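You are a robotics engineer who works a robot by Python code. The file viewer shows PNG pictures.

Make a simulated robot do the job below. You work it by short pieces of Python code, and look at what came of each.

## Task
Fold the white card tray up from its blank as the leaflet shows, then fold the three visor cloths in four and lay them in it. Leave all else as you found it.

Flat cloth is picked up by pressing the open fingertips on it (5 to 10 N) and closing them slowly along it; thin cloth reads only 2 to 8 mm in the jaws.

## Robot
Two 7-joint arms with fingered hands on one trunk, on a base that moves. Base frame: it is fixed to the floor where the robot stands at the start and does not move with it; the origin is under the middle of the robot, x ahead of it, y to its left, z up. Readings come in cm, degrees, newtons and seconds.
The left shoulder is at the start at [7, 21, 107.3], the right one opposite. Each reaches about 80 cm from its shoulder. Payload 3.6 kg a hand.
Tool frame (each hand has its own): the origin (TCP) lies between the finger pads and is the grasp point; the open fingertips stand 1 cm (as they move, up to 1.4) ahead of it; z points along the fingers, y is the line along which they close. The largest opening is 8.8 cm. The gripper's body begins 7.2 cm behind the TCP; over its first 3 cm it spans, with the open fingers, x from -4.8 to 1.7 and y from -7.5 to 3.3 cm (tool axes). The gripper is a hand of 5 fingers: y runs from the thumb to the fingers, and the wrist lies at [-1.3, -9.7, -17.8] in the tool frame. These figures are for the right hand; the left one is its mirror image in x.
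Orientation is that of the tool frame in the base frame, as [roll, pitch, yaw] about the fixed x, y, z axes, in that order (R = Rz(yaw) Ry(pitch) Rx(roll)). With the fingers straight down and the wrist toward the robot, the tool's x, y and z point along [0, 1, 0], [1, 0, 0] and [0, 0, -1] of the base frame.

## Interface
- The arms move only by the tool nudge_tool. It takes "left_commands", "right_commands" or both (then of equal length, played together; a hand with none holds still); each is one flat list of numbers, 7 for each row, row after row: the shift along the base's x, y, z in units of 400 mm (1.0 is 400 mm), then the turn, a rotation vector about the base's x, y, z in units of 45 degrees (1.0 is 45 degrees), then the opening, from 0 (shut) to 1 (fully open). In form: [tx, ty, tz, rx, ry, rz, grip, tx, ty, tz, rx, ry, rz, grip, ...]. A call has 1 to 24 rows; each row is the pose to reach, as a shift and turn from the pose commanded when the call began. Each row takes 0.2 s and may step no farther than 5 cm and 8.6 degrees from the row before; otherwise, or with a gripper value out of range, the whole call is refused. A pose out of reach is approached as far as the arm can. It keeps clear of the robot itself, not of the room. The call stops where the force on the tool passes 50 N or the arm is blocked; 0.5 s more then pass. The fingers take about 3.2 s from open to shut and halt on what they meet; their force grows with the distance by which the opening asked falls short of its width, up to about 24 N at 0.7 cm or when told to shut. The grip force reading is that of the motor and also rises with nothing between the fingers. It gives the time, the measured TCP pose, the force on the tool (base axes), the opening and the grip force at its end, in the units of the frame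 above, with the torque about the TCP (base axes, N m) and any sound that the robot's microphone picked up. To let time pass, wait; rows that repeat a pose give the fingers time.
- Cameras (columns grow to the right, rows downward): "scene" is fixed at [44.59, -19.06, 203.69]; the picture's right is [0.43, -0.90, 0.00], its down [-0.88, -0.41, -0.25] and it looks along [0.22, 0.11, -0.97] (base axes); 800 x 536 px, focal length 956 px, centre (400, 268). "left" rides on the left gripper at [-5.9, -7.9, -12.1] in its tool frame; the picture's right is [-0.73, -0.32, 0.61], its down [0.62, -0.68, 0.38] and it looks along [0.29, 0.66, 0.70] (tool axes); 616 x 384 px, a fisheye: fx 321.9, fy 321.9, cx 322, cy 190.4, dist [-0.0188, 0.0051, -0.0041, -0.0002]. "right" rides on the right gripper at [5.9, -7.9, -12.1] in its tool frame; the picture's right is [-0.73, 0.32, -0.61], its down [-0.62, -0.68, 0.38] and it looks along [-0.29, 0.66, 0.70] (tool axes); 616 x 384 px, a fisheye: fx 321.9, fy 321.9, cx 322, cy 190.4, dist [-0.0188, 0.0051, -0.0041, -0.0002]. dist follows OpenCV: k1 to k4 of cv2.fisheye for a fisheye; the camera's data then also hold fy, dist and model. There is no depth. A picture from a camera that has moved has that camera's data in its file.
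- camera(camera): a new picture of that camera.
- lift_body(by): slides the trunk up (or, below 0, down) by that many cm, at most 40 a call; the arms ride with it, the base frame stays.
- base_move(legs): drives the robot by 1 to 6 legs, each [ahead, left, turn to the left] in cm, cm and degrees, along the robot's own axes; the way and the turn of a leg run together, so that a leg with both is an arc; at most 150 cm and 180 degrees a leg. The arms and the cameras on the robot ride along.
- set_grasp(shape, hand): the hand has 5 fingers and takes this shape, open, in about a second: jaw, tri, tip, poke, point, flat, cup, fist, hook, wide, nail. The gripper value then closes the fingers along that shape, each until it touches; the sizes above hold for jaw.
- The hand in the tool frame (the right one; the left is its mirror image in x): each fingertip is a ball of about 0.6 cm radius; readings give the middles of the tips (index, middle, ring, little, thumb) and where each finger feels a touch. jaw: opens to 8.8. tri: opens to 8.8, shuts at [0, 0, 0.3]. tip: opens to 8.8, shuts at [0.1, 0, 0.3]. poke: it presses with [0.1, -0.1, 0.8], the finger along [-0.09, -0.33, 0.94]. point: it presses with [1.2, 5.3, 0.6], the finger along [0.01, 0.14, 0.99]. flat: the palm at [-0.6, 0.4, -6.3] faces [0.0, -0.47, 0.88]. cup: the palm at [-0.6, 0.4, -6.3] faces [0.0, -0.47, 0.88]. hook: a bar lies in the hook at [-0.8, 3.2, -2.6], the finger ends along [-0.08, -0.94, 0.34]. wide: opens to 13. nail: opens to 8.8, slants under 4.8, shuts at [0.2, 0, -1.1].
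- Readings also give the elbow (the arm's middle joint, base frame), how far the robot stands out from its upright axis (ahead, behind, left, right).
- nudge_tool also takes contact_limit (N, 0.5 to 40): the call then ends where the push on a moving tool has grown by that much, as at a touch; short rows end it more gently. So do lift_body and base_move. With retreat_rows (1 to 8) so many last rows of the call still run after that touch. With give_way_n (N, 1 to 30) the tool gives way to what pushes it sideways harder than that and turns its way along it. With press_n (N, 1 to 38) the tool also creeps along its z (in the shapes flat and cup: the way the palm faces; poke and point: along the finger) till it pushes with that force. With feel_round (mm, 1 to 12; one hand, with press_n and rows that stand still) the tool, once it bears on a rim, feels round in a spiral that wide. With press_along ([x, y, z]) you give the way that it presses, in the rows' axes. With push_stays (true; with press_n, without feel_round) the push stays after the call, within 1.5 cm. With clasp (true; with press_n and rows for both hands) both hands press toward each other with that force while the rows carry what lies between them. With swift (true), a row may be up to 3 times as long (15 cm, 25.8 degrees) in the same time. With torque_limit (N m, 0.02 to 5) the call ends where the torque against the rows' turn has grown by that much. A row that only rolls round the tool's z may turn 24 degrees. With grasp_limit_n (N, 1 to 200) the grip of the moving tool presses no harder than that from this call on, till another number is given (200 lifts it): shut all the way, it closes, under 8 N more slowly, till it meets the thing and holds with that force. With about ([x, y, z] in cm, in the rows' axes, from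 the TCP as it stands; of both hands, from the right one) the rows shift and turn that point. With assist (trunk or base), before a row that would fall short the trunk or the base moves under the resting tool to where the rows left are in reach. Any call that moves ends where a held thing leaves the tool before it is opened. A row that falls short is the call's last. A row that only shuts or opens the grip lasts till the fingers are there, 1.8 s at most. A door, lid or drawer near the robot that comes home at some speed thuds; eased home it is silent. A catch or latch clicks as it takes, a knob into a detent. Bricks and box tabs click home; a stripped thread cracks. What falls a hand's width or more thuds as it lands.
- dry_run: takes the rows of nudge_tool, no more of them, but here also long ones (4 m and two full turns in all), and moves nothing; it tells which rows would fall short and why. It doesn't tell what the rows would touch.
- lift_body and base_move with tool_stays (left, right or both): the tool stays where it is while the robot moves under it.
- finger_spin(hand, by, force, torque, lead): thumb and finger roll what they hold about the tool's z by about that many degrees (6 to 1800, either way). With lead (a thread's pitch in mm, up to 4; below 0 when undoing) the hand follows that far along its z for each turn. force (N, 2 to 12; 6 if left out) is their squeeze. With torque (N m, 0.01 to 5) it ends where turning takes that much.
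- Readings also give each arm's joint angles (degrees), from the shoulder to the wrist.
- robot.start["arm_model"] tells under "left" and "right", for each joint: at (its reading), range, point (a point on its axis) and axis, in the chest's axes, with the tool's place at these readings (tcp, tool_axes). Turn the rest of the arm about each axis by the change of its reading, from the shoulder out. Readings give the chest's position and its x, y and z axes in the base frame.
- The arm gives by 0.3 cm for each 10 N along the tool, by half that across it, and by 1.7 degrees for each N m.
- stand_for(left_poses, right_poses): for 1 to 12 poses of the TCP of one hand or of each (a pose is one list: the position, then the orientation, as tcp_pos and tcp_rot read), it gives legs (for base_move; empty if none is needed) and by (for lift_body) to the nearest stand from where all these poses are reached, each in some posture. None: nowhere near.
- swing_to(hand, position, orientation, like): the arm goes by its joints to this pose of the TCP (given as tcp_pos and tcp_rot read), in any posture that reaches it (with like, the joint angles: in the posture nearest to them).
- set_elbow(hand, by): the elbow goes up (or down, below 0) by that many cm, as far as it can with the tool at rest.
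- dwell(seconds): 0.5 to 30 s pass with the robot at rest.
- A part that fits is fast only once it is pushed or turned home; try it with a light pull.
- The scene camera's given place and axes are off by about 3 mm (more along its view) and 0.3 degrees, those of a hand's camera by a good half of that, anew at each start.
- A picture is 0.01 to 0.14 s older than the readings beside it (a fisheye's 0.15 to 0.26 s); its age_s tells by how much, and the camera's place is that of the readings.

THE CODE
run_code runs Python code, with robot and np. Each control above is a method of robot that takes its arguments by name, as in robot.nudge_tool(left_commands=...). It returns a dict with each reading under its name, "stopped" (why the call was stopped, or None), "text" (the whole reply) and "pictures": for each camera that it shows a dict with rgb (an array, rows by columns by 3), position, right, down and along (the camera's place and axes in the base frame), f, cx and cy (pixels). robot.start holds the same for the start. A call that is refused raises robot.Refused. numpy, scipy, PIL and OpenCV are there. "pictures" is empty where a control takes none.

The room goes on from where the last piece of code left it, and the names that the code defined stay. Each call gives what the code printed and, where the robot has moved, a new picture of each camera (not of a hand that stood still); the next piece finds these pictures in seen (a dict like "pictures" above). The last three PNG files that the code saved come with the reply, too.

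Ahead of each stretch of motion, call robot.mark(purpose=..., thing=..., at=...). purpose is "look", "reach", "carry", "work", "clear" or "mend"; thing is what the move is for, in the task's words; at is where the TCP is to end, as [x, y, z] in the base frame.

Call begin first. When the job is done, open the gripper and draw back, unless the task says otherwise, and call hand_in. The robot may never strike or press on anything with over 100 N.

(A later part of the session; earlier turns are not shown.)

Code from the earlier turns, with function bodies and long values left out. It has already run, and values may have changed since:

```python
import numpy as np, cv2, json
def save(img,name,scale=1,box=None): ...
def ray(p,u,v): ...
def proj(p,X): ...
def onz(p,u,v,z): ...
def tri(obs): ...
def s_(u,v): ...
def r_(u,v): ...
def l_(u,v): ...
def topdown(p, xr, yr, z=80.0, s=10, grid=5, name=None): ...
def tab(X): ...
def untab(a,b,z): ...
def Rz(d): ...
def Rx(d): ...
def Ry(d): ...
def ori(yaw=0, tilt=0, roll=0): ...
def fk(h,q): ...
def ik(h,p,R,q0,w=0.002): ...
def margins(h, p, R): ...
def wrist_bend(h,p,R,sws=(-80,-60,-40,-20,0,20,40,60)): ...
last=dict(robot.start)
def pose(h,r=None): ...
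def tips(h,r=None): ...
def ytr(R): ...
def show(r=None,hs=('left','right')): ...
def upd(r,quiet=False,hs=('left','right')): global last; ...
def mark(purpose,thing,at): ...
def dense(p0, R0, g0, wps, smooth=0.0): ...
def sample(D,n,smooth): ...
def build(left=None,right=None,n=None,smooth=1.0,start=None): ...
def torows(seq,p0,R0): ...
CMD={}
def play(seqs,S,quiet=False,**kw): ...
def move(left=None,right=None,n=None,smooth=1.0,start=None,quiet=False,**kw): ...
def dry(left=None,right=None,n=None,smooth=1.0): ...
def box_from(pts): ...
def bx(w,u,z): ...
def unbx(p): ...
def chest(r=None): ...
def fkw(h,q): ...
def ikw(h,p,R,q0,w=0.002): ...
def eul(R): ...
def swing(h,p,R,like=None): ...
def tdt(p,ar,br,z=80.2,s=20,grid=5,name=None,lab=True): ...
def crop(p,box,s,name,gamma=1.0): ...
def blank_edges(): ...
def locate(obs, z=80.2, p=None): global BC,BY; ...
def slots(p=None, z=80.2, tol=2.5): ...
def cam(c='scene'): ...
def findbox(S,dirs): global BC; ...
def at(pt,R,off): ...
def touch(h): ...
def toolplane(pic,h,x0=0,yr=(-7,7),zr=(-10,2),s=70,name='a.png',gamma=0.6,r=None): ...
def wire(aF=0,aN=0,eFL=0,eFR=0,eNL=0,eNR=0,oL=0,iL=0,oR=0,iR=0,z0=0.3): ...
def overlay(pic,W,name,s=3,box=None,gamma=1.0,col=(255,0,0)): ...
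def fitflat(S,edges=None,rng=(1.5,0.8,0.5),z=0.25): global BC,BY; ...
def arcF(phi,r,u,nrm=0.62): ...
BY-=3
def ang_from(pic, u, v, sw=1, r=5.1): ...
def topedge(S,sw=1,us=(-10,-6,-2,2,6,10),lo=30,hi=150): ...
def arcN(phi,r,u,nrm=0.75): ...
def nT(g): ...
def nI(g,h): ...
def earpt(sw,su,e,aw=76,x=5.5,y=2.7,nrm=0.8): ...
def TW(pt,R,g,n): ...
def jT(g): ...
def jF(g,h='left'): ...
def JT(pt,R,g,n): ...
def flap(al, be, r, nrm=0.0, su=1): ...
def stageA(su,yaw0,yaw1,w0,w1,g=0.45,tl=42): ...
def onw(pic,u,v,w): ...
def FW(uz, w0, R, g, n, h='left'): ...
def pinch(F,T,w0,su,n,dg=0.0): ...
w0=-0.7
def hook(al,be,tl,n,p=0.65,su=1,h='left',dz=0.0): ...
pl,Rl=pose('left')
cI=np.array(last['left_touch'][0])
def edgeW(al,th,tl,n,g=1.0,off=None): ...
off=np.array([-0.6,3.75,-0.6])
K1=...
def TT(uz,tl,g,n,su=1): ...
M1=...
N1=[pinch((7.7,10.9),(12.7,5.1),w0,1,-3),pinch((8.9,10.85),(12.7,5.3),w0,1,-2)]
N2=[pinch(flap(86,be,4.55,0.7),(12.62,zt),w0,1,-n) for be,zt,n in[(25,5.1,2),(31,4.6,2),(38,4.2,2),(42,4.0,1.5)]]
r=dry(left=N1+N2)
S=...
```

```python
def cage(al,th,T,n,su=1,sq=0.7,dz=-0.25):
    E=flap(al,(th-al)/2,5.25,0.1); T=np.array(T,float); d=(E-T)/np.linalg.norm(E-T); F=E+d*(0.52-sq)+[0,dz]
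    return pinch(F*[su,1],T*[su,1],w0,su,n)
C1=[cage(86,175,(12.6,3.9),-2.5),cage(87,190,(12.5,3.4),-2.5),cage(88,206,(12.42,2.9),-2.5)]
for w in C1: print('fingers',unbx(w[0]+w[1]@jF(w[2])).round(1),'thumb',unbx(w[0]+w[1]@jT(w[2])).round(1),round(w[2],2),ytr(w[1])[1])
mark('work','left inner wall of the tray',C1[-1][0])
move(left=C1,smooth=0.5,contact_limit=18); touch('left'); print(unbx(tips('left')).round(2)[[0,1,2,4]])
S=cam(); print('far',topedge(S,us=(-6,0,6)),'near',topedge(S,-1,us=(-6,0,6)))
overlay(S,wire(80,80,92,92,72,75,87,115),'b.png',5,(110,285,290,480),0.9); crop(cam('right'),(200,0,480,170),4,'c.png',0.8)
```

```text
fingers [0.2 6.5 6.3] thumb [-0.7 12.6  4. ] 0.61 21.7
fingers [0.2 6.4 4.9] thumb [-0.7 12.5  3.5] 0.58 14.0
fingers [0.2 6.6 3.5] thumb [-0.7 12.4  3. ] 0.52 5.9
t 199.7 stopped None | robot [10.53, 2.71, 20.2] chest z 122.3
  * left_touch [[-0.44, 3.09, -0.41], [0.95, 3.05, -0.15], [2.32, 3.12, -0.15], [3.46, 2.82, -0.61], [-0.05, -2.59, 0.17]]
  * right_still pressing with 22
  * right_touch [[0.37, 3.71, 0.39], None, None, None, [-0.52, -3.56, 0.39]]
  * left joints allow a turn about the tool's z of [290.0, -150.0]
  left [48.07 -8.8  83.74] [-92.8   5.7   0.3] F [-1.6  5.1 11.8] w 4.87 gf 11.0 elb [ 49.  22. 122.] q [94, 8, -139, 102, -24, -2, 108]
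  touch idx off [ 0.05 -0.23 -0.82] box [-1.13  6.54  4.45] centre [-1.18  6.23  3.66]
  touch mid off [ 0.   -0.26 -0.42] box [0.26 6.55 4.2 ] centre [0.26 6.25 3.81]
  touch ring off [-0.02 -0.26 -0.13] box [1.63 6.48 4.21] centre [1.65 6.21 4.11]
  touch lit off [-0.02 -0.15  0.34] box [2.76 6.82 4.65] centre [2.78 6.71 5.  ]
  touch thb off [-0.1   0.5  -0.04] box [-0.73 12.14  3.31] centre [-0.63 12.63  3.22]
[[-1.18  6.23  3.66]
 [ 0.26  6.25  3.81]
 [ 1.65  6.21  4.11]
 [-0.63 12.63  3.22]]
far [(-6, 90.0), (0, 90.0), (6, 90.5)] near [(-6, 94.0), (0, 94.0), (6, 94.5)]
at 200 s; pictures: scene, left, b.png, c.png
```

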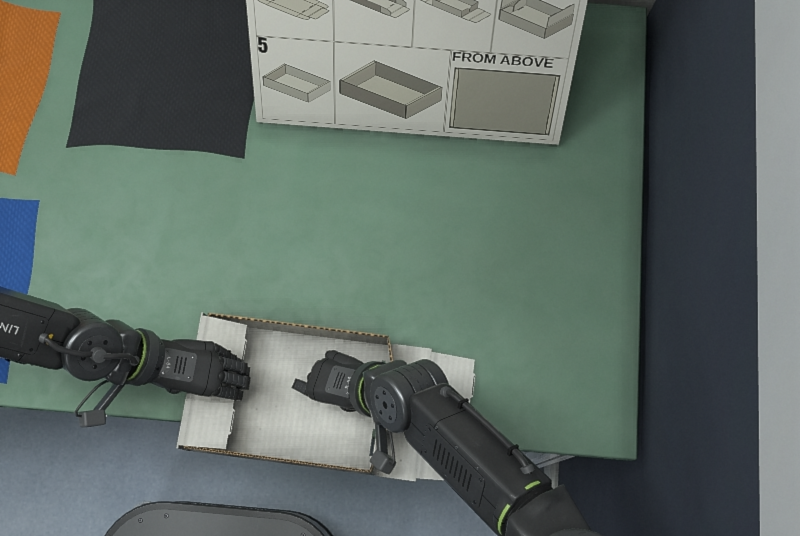

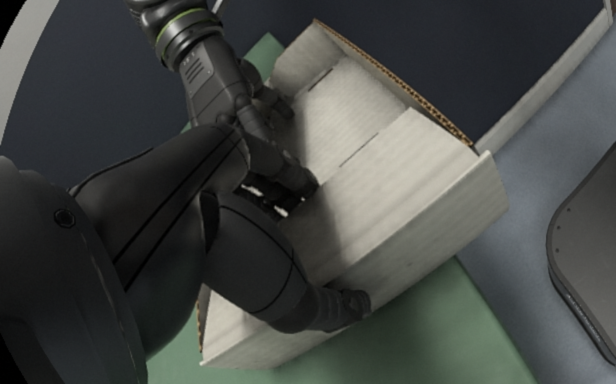

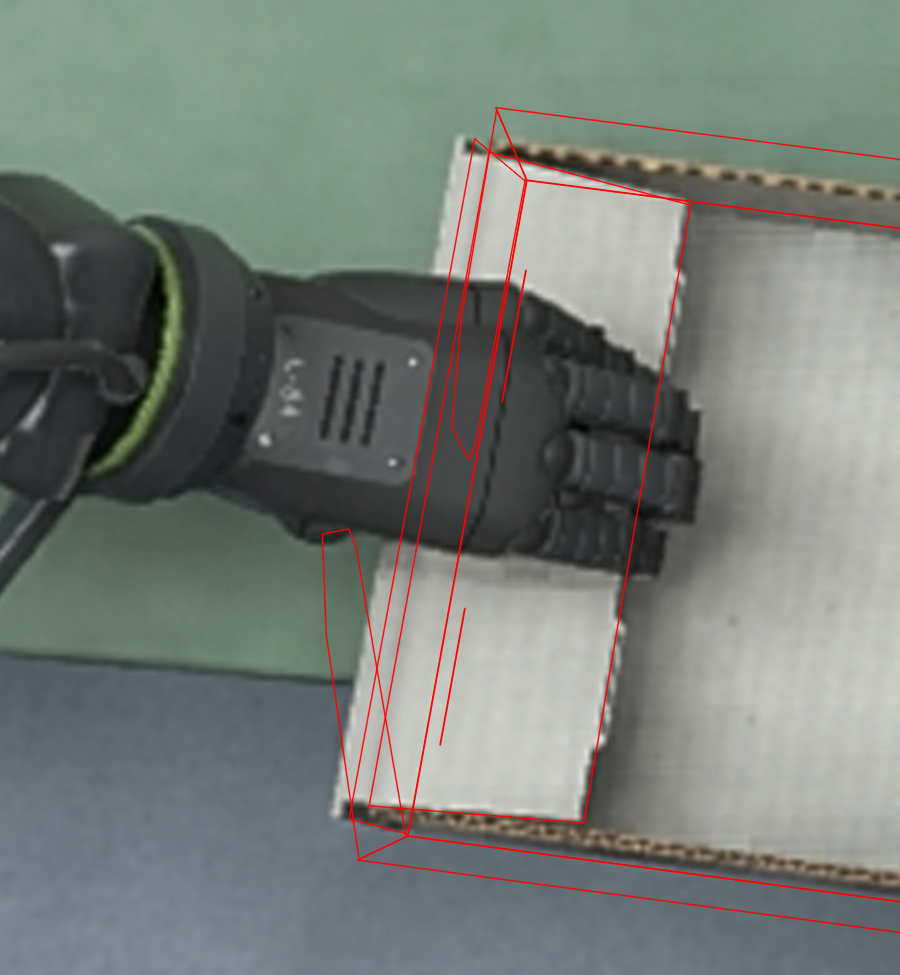

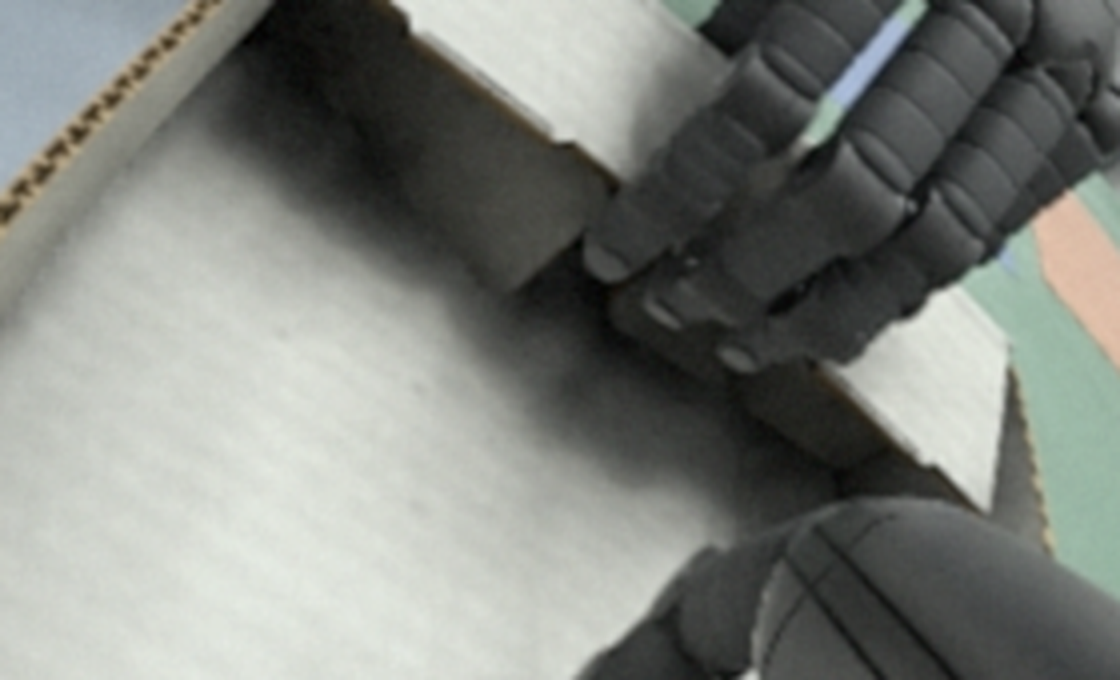

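```python
Rc=cam('right')
def onzb(pic,u,v,z): return unbx(tab(onz(pic,u,v,80+z)))
print(onzb(Rc,200+515/4-.5,290/4-.5,0.4).round(2),onzb(Rc,200+612/4-.5,315/4-.5,0.6).round(2))
overlay(Rc,{k:v for k,v in wire(90,94,108,75,108,75,84,116).items() if k in('ear-11','ear11','in1','base')},'a.png',5,(210,0,470,150),0.55)
crop(Rc,(210,0,470,150),5,'b.png',0.5)
crop(cam('left'),(330,60,560,300),4,'c.png',0.7)
```

```text
[-1.37  8.43  0.4 ] [0.73 9.69 0.6 ]
at 200 s; pictures: a.png, b.png, c.png
```

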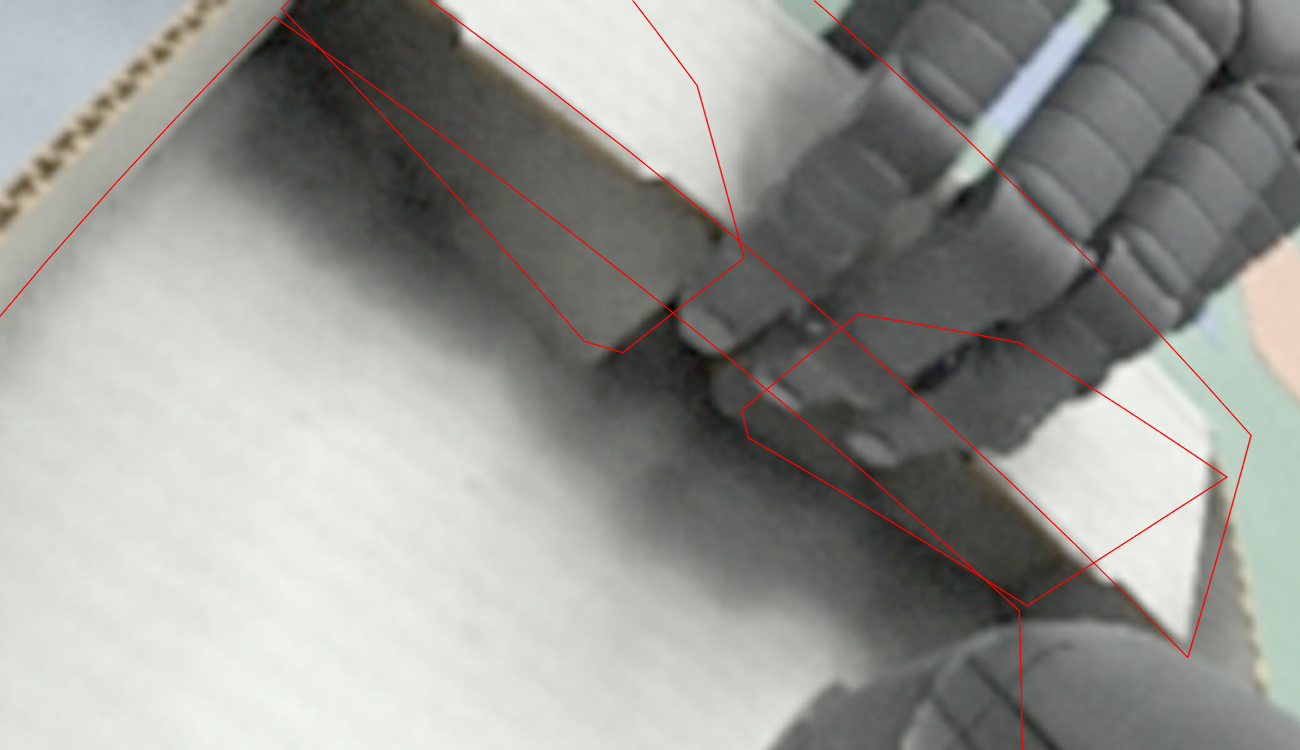

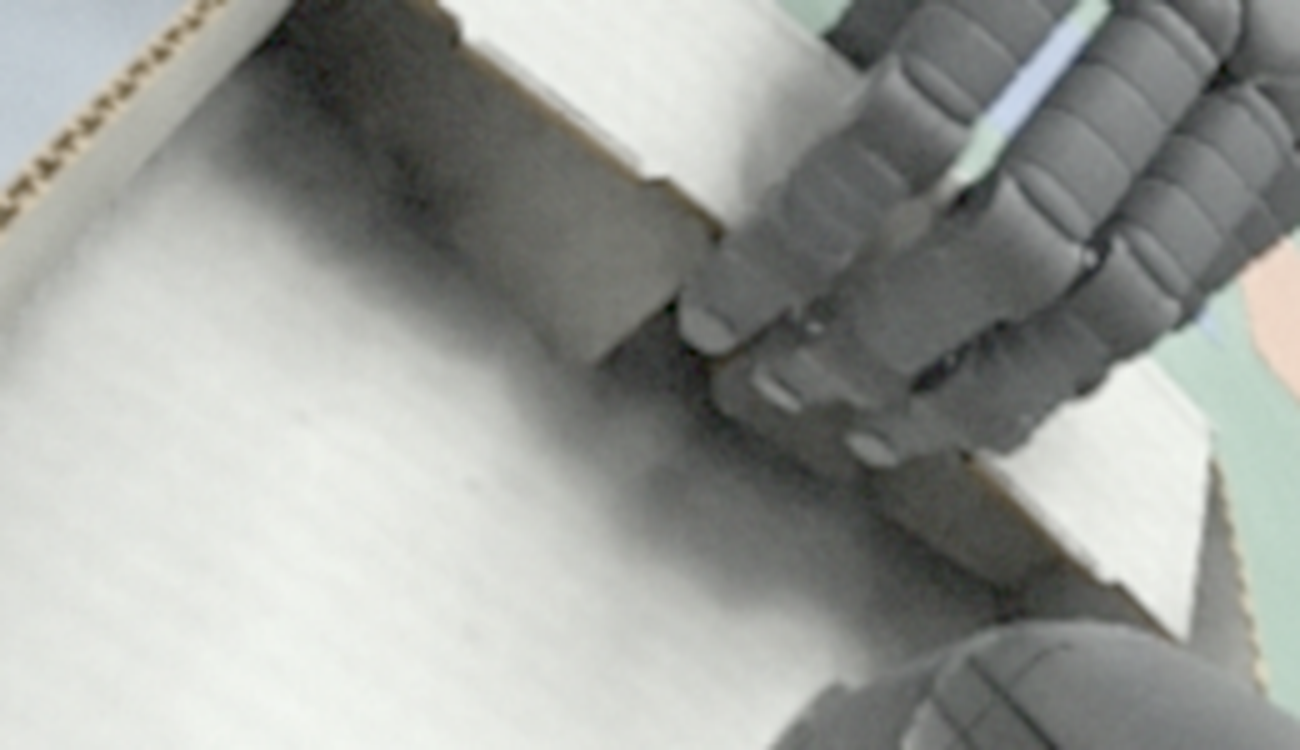

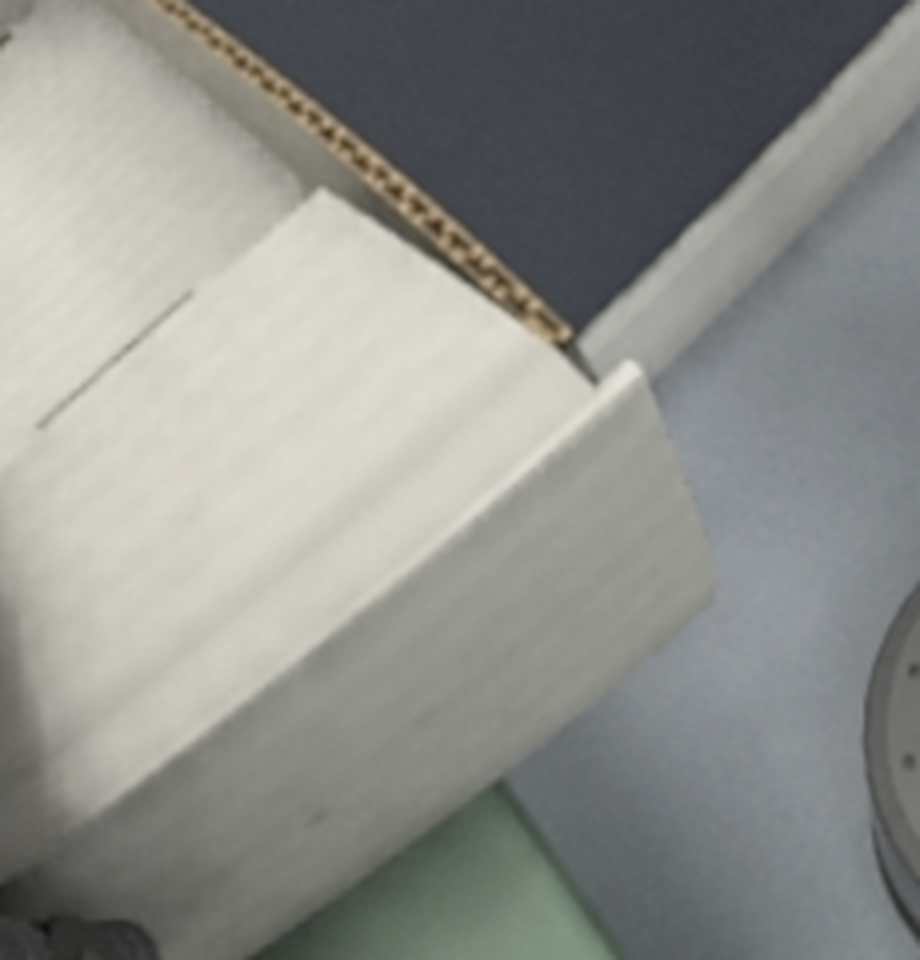

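```python
def cageE(E,T,n,su=1,sq=0.45,dz=-0.45):
    E=np.array(E,float); T=np.array(T,float); d=(E-T)/np.linalg.norm(E-T); F=E+d*(0.42-sq)+[0,dz]
    return pinch(F*[su,1],T*[su,1],w0,su,n)
C2=[cageE((5.95,3.95),(11.95,2.9),-3),cageE((6.25,3.2),(11.95,2.6),-3)]
for w in C2: print('fingers',unbx(w[0]+w[1]@jF(w[2])).round(1),'thumb',unbx(w[0]+w[1]@jT(w[2])).round(1),round(w[2],2),ytr(w[1])[1])
mark('work','left inner wall of the tray',C2[-1][0])
move(left=C2,smooth=0.5,contact_limit=12,start={'left':CMD['left']}); touch('left'); print(unbx(tips('left')).round(2)[[0,1,2,4]]); show(hs=('right',))
S=cam(); print('far',topedge(S,us=(-6,0,6)),'near',topedge(S,-1,us=(-6,0,6)))
overlay(S,wire(90,90,92,92,72,75,90,122),'b.png',5,(110,285,290,480),0.9); crop(cam('right'),(210,0,470,150),5,'c.png',0.5)
```

```text
fingers [0.2 6.  3.5] thumb [-0.7 12.   3. ] 0.54 5.7
fingers [0.2 6.3 2.7] thumb [-0.7 12.   2.7] 0.5 1.5
t 201.6 stopped None | robot [10.54, 2.71, 20.2] chest z 122.31
  * left_touch [[-0.48, 2.81, -0.74], None, [2.26, 2.75, -0.56], [3.47, 3.06, -0.85], [0.01, -2.91, 0.18]]
  * right_still pressing with 22
  * right_touch [[0.31, 3.82, 0.38], None, None, None, [-0.48, -3.61, 0.52]]
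  * left joints allow a turn about the tool's z of [120.0, -140.0]
  left [48.1  -9.17 83.47] [-92.5   2.2   1. ] F [-1.1  8.8 20.7] w 4.68 gf 6.8 elb [ 49.  19. 124.] q [97, 3, -142, 101, -21, -4, 111]
  touch idx off [-0.01  0.09 -1.01] box [-1.12  6.42  4.31] centre [-1.1   6.47  3.3 ]
  touch ring off [-0.05 -0.32 -0.53] box [1.62 6.48 4.17] centre [1.68 6.14 3.66]
  touch lit off [-0.07  0.01  0.2 ] box [2.82 6.19 4.5 ] centre [2.89 6.21 4.7 ]
  touch thb off [0.04 0.35 0.03] box [-0.63 12.1   3.18] centre [-0.67 12.45  3.19]
[[-1.1   6.47  3.3 ]
 [ 0.23  6.41  3.27]
 [ 1.68  6.14  3.66]
 [-0.67 12.45  3.19]]
t 201.6 stopped None | robot [10.54, 2.71, 20.2] chest z 122.31
  * left_touch [[-0.48, 2.81, -0.74], None, [2.26, 2.75, -0.56], [3.47, 3.06, -0.85], [0.01, -2.91, 0.18]]
  * right_still pressing with 22
  * right_touch [[0.31, 3.82, 0.38], None, None, None, [-0.48, -3.61, 0.52]]
  * left joints allow a turn about the tool's z of [120.0, -140.0]
  right [ 48.5  -24.06  80.75] [76.6 -0.2 -0.4] F [-1.5 -5.5 22.2] w 6.2 gf 0.0 elb [ 29. -50. 114.] q [53, 69, -92, 109, 96, -32, -54]
far [(-6, 90.0), (0, 90.5), (6, 90.5)] near [(-6, 94.0), (0, 94.0), (6, 94.5)]
at 202 s; pictures: scene, left, b.png, c.png
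```

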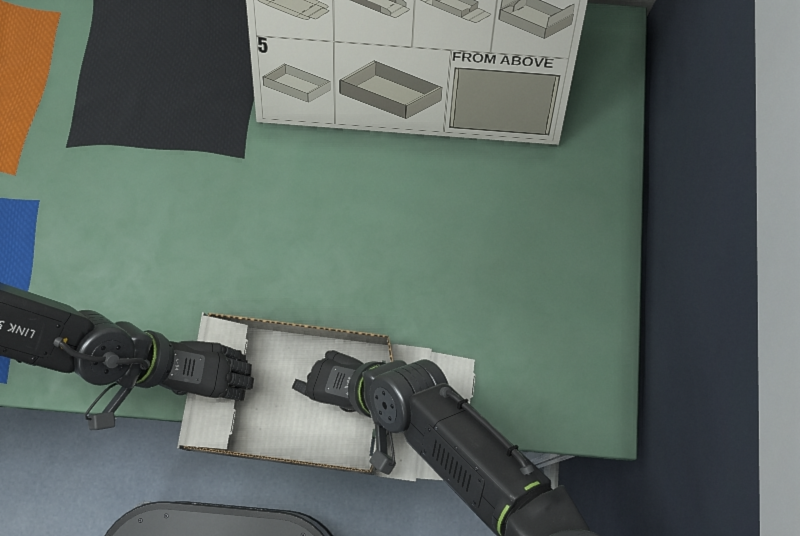

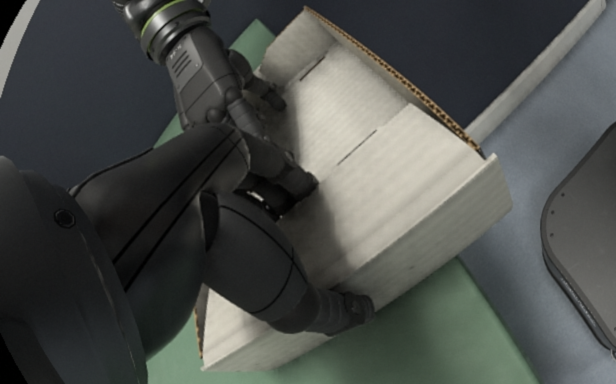

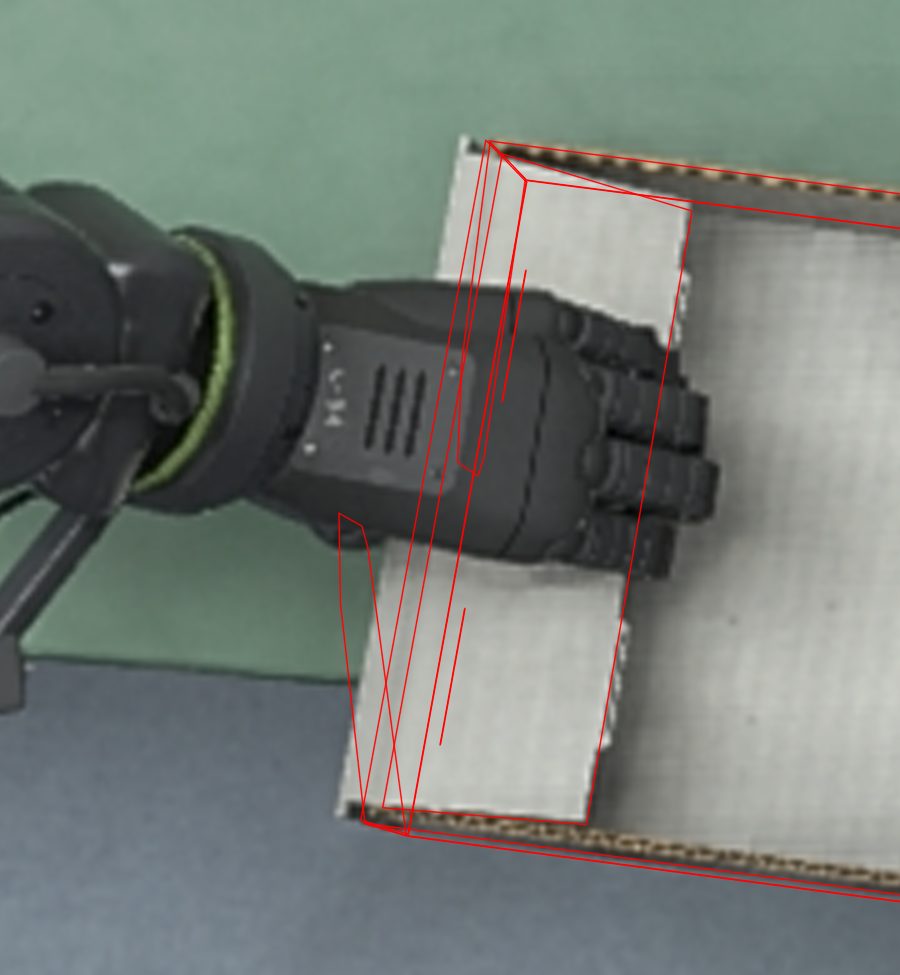

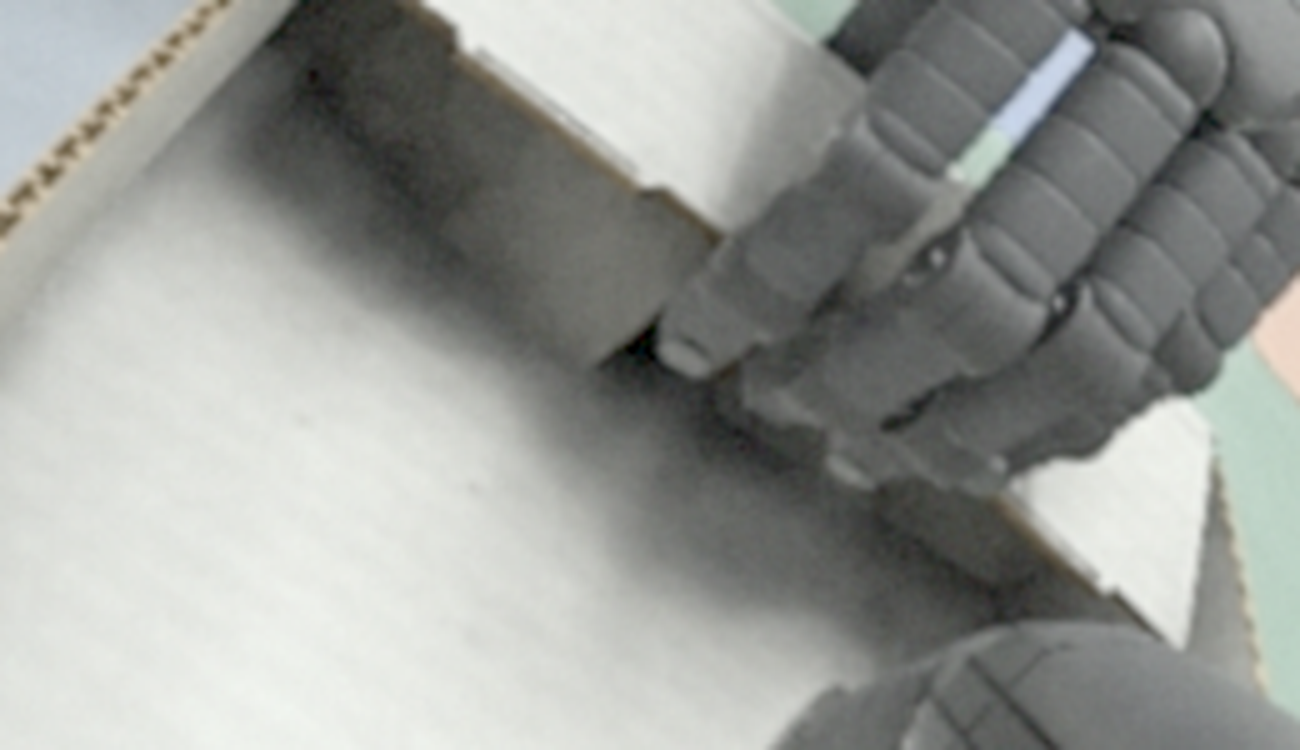

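```python
def fit_ear(pic,px,aw,sw,su=1,xy=(7.7,0.45)):
    best=[]
    for e in np.arange(60,145,0.5):
        q=earpt(sw,su,e,aw,xy[0],xy[1],0); uv=proj(pic,untab(*bx(*q))); best.append((np.linalg.norm(uv-px),e))
    return np.round(min(best),1)
for nm,pn,an,pf,af in [('A',(580,155),66,(740,335),68.5),('H2',(600,150),71,(720,245),70),('M1',(610,148),71.5,(697,228),74),('N2',(585,183),74,(680,265),76.5),('C1',(515,290),92,None,0)]:
    print(nm,'near',fit_ear(Rc,np.array(pn)/4+[199.5,-.5],an,-1),'far',fit_ear(Rc,np.array(pf)/4+[199.5,-.5],af,1,xy=(7.92,3.3)) if pf else '')
pl,Rl=pose('left'); mark('mend','left inner wall of the tray',pl+[0,0,0.5])
move(left=[(pl+[0,0.1,0.45],ori(BY-90,4),0.53,-3)]); touch('left'); print(unbx(tips('left')).round(2)[[0,1,2,4]])
S=cam(); print('far',topedge(S,us=(-6,0,6)),'near',topedge(S,-1,us=(-6,0,6)))
crop(cam('right'),(210,0,470,150),4,'c.png',0.5)
```

```text
A near [  0.9 114.5] far [ 41.2 118. ]
H2 near [  3.6 101.5] far [ 38.1 103. ]
M1 near [ 2.1 97.5] far [ 35.2 100.5]
N2 near [  1.8 107. ] far [ 36.6 106.5]
C1 near [  1.5 113. ] far 
t 202.8 stopped None | robot [10.54, 2.7, 20.2] chest z 122.29
  * left_touch [[-0.61, 2.69, -0.63], None, None, [3.49, 2.9, -0.86], [0.02, -3.0, 0.18]]
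  * right_still pressing with 22
  * right_touch [[0.35, 3.94, 0.44], None, None, None, [-0.36, -3.49, 0.41]]
  * left joints allow a turn about the tool's z of [130.0, -160.0]
  left [48.03 -9.29 83.48] [-93.1   3.5  -0.4] F [-0.9  1.5  6.8] w 4.8 gf 6.7 elb [ 49.  20. 123.] q [95, 5, -140, 101, -22, -1, 109]
  touch idx off [-0.07  0.01 -0.92] box [-1.32  6.43  4.28] centre [-1.26  6.39  3.36]
  touch lit off [ 0.1  -0.08  0.24] box [2.78 6.21 4.49] centre [2.68 6.14 4.74]
  touch thb off [-0.02  0.5   0.  ] box [-0.66 12.06  3.12] centre [-0.64 12.56  3.09]
[[-1.26  6.39  3.36]
 [ 0.13  6.27  3.32]
 [ 1.71  6.13  3.69]
 [-0.64 12.56  3.09]]
far [(-6, 90.0), (0, 90.0), (6, 90.5)] near [(-6, 94.0), (0, 94.0), (6, 94.5)]
at 203 s; pictures: scene, c.png
```

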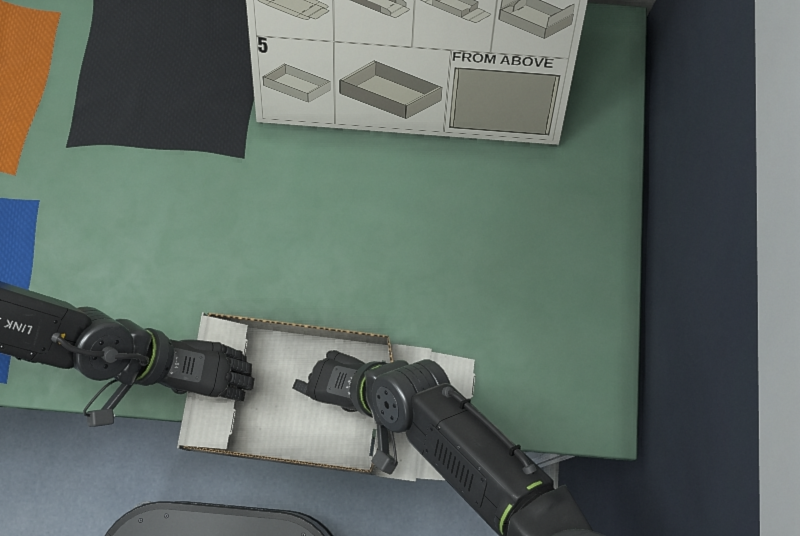

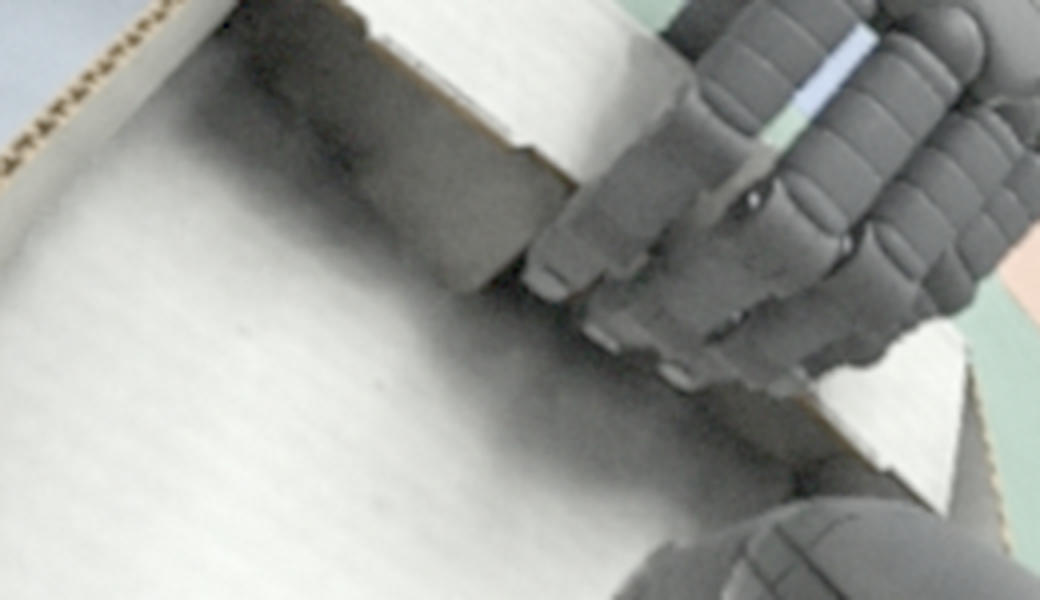

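```python
def rep(name='c.png'):
    touch('left'); S=cam(); print('far',topedge(S,us=(-6,0,6)),'near',topedge(S,-1,us=(-6,0,6))); Rc=cam('right'); crop(Rc,(210,0,470,150),4,name,0.5); return S,Rc
D1=[pinch((5.9,4.3),(12.35,3.2),w0,1,-2,-0.02),pinch((5.6,4.55),(12.1,3.2),w0,1,-2,-0.02)]
D2=[pinch((5.85,3.2),(12.05,2.9),w0,1,-4,-0.03)]
mark('mend','left inner wall of the tray',D2[-1][0])
move(left=D1,smooth=0.5); S,Rc=rep('a.png')
move(left=D2,smooth=0.5,contact_limit=9,start={'left':CMD['left']}); S,Rc=rep('c.png'); print(unbx(tips('left')).round(2)[[0,1,2,4]])
```

```text
t 204.3 stopped None | robot [10.53, 2.71, 20.2] chest z 122.3
  * left_touch [None, None, None, [3.52, 3.06, -0.92], [0.03, -3.22, 0.31]]
  * right_still pressing with 22
  * right_touch [[0.26, 3.75, 0.35], None, None, None, [-0.53, -3.65, 0.34]]
  * left joints allow a turn about the tool's z of [280.0, -150.0]
  left [48.02 -9.34 83.91] [-92.7  11.5  -0.5] F [-0.9  0.1  1.3] w 5.24 gf 0.2 elb [ 48.  25. 119.] q [88, 15, -132, 101, -27, 0, 104]
  touch lit off [ 0.21 -0.25  0.12] box [2.82 6.2  5.39] centre [2.61 5.98 5.56]
  touch thb off [0.02 0.46 0.12] box [-0.68 12.12  2.96] centre [-0.7  12.59  2.99]
far [(-6, 86.5), (0, 86.5), (6, 86.5)] near [(-6, 88.5), (0, 89.0), (6, 89.0)]
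t 205.8 stopped None | robot [10.54, 2.71, 20.2] chest z 122.31
  * left_touch [[-0.56, 2.76, -1.23], None, None, [3.5, 3.22, -1.18], [-0.02, -3.01, 0.19]]
  * right_still pressing with 22
  * right_touch [[0.22, 3.75, 0.4], None, None, None, [-0.54, -3.67, 0.33]]
  * left joints allow a turn about the tool's z of [130.0, -150.0]
  left [47.95 -9.34 83.2 ] [-92.8   2.4  -0.6] F [-1.5  3.   5.4] w 4.65 gf 2.2 elb [ 49.  19. 123.] q [96, 3, -141, 100, -20, -2, 109]
  touch idx off [-0.01 -0.04 -1.61] box [-1.33  6.32  4.55] centre [-1.34  6.21  2.94]
  touch lit off [ 0.02 -0.31 -0.08] box [2.73 5.85 4.48] centre [2.71 5.54 4.41]
  touch thb off [ 0.09  0.38 -0.02] box [-0.8  12.03  2.88] centre [-0.88 12.41  2.85]
far [(-6, 89.0), (0, 89.5), (6, 89.5)] near [(-6, 93.0), (0, 93.0), (6, 93.0)]
[[-1.34  6.21  2.94]
 [ 0.09  6.42  2.95]
 [ 1.54  6.25  3.23]
 [-0.88 12.41  2.85]]
at 206 s; pictures: scene, a.png, c.png
```

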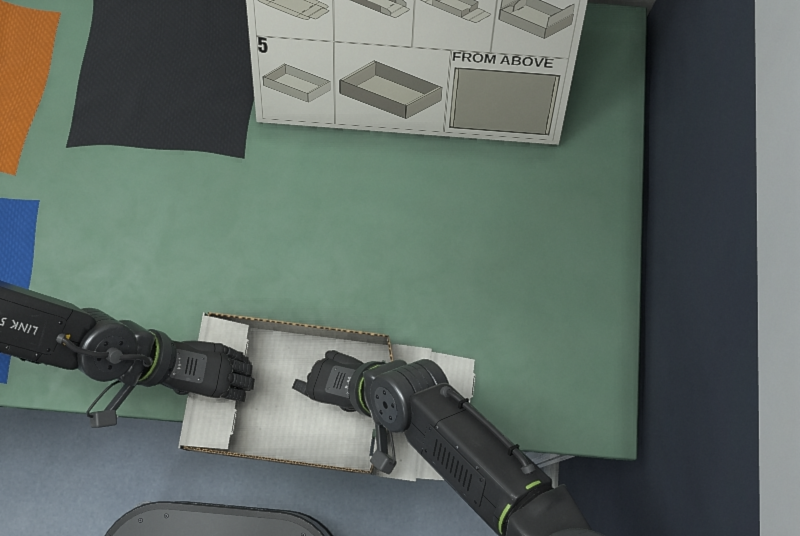

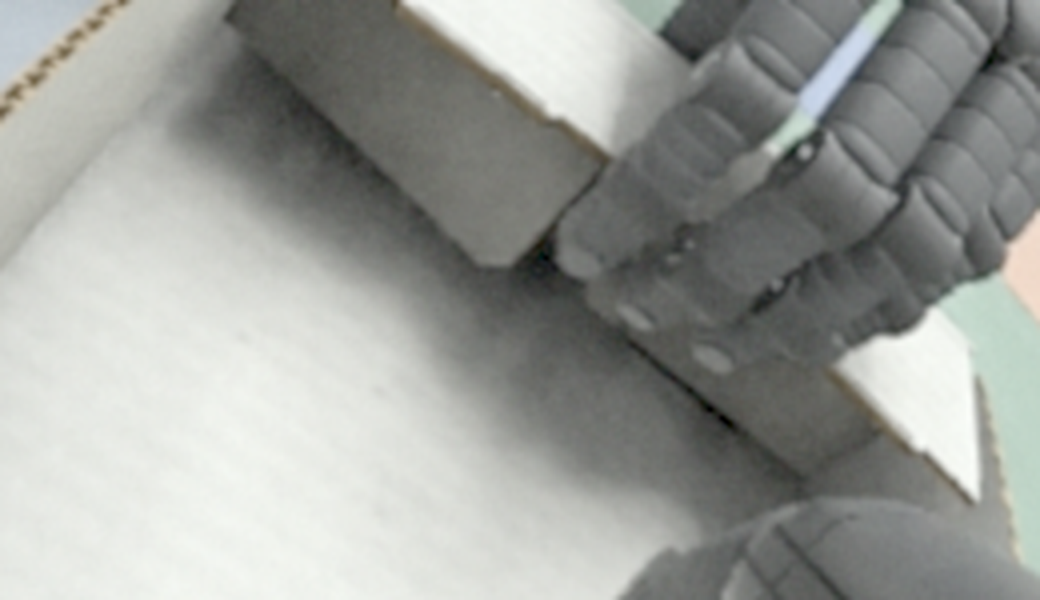

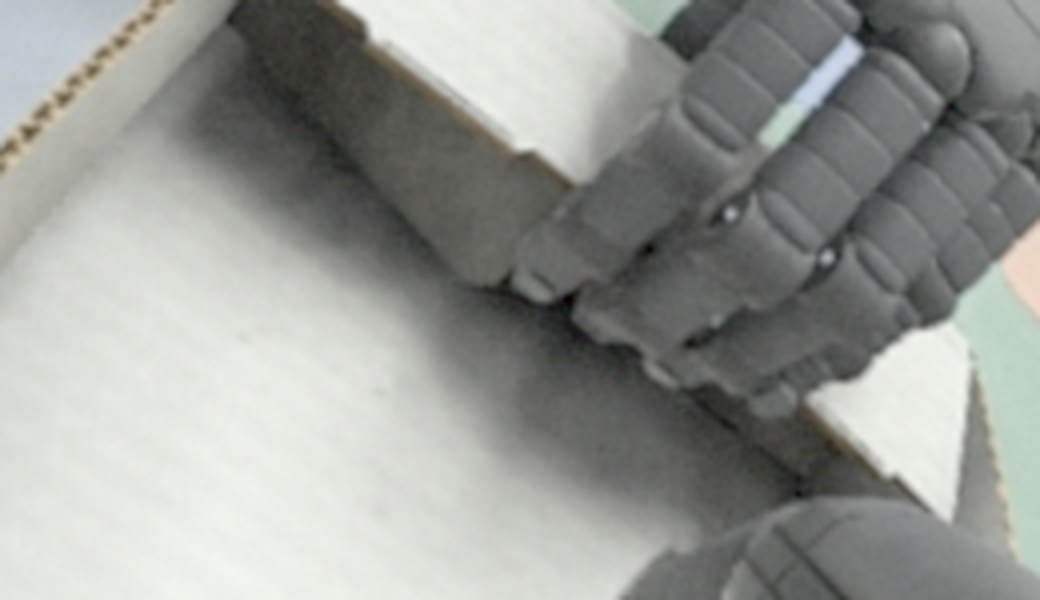

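```python
Lc=cam('left'); S=cam(); Rc=cam('right')
crop(Lc,(380,70,540,250),7,'a.png',0.8); crop(S,(165,300,275,465),8,'b.png',0.9)
```

```text
at 206 s; pictures: a.png, b.png
```

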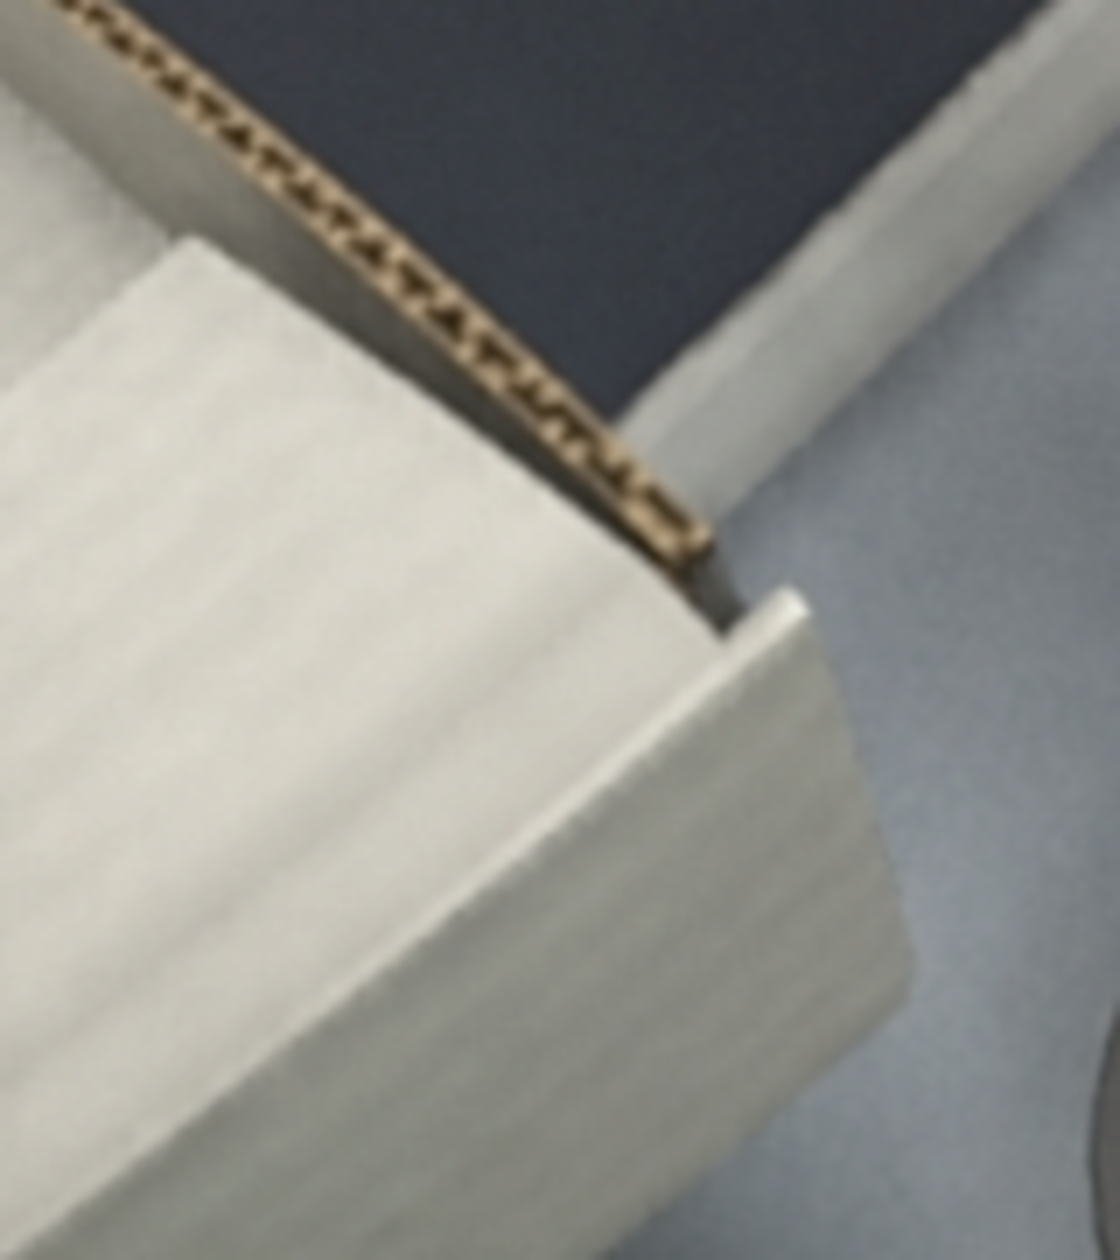

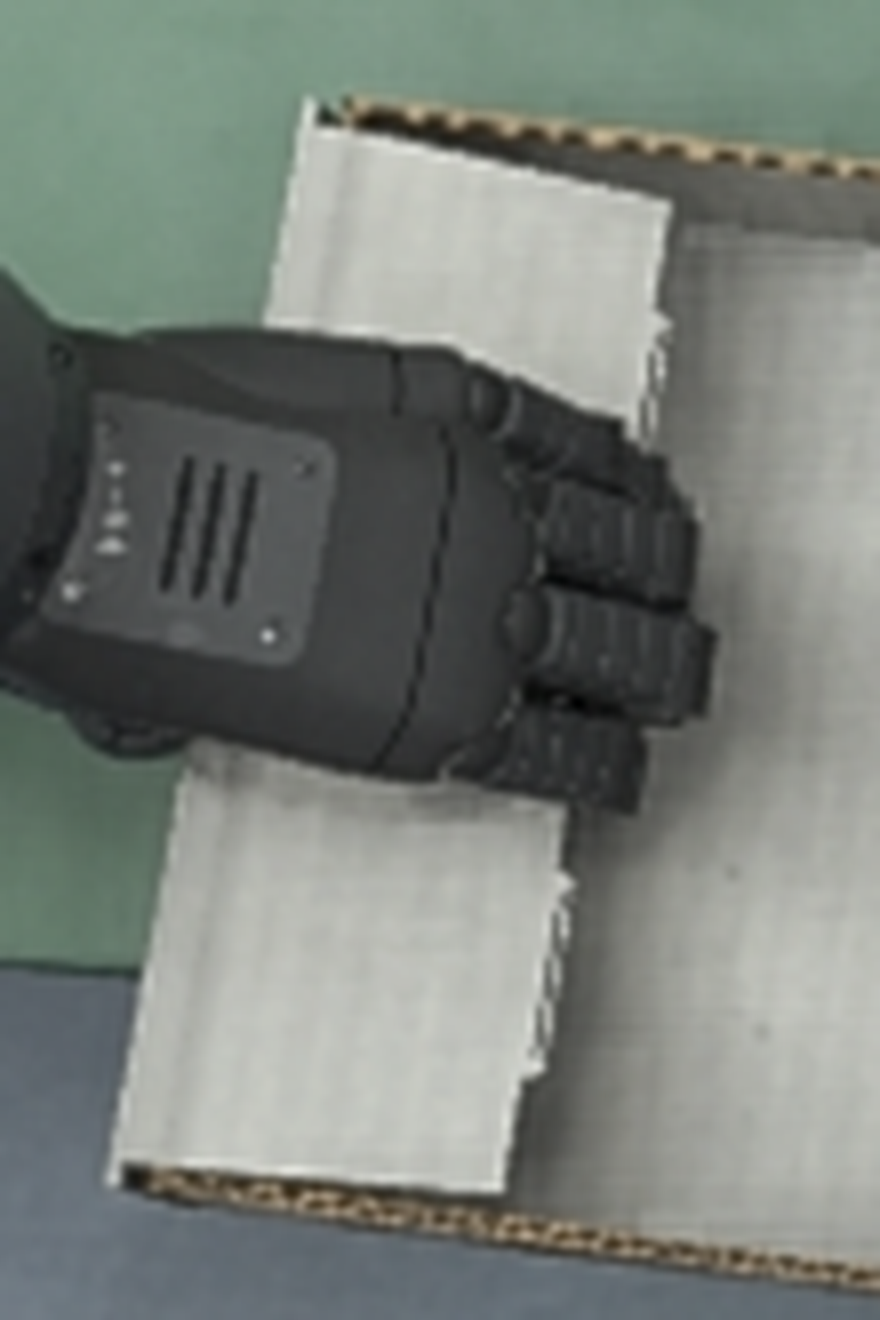

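```python
S=cam('scene'); L=cam('left'); Rr=cam('right')
from PIL import Image
Image.fromarray(S['rgb']).save('s.png'); Image.fromarray(L['rgb']).resize((1232,768)).save('l.png'); Image.fromarray(Rr['rgb']).resize((1232,768)).save('r.png')
print(last['text'])
```

```text
time: 205.8
left_tcp_pos: [48.17, 8.13, 83.2]
left_tcp_rot: [177.6, 0.6, 17.8]
left_ft_force: [-2.5, 2.3, 5.4]
left_ft_torque: [0.12, -0.08, -0.04]
left_grip_width: 4.65
left_finger_force: 2.2
left_shape: jaw
left_fingertips: [[-0.55, 2.8, 0.38], [0.88, 2.59, 0.35], [2.32, 2.77, 0.06], [3.48, 3.53, -1.1], [-0.11, -3.39, 0.21]]
left_touch: [[-0.56, 2.76, -1.23], -, -, [3.5, 3.22, -1.18], [-0.02, -3.01, 0.19]]
left_joint angles: [96.1, 3.3, -141.2, 100.3, -19.7, -1.5, 109.3]
left_elbow: [38.9, 35.3, 123.3]
right_tcp_pos: [53.87, -5.44, 80.75]
right_tcp_rot: [180.0, 0.2, -172.7]
right_ft_force: [-2.3, -3.8, 22.4]
right_still pressing with: 22
right_ft_torque: [-0.27, -0.18, -0.1]
right_grip_width: 6.2
right_finger_force: 0.0
right_shape: nail
right_fingertips: [[0.01, 3.52, -0.21], [-0.84, -0.31, -4.06], [-2.09, -0.6, -4.65], [-3.0, -0.62, -5.28], [-0.07, -3.66, -0.25]]
right_touch: [[0.22, 3.75, 0.4], -, -, -, [-0.54, -3.67, 0.33]]
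right_joint angles: [52.9, 69.0, -92.2, 109.0, 96.6, -31.8, -53.9]
right_elbow: [44.6, -36.8, 114.0]
left joints allow a turn about the tool's z of: [130.0, -150.0]
trunk travel left (down, up): [-75.9, 18.1]
robot x, y, heading: [10.54, 2.71, 20.2]
stands out: [45.0, 27.0, 28.0, 55.0]
chest position: [10.83, 2.44, 122.31]
chest axes: [[0.9367, 0.35, 0.0006], [-0.35, 0.9367, 0.0001], [-0.0005, -0.0002, 1.0]]
at 206 s; pictures: s.png, l.png, r.png
```

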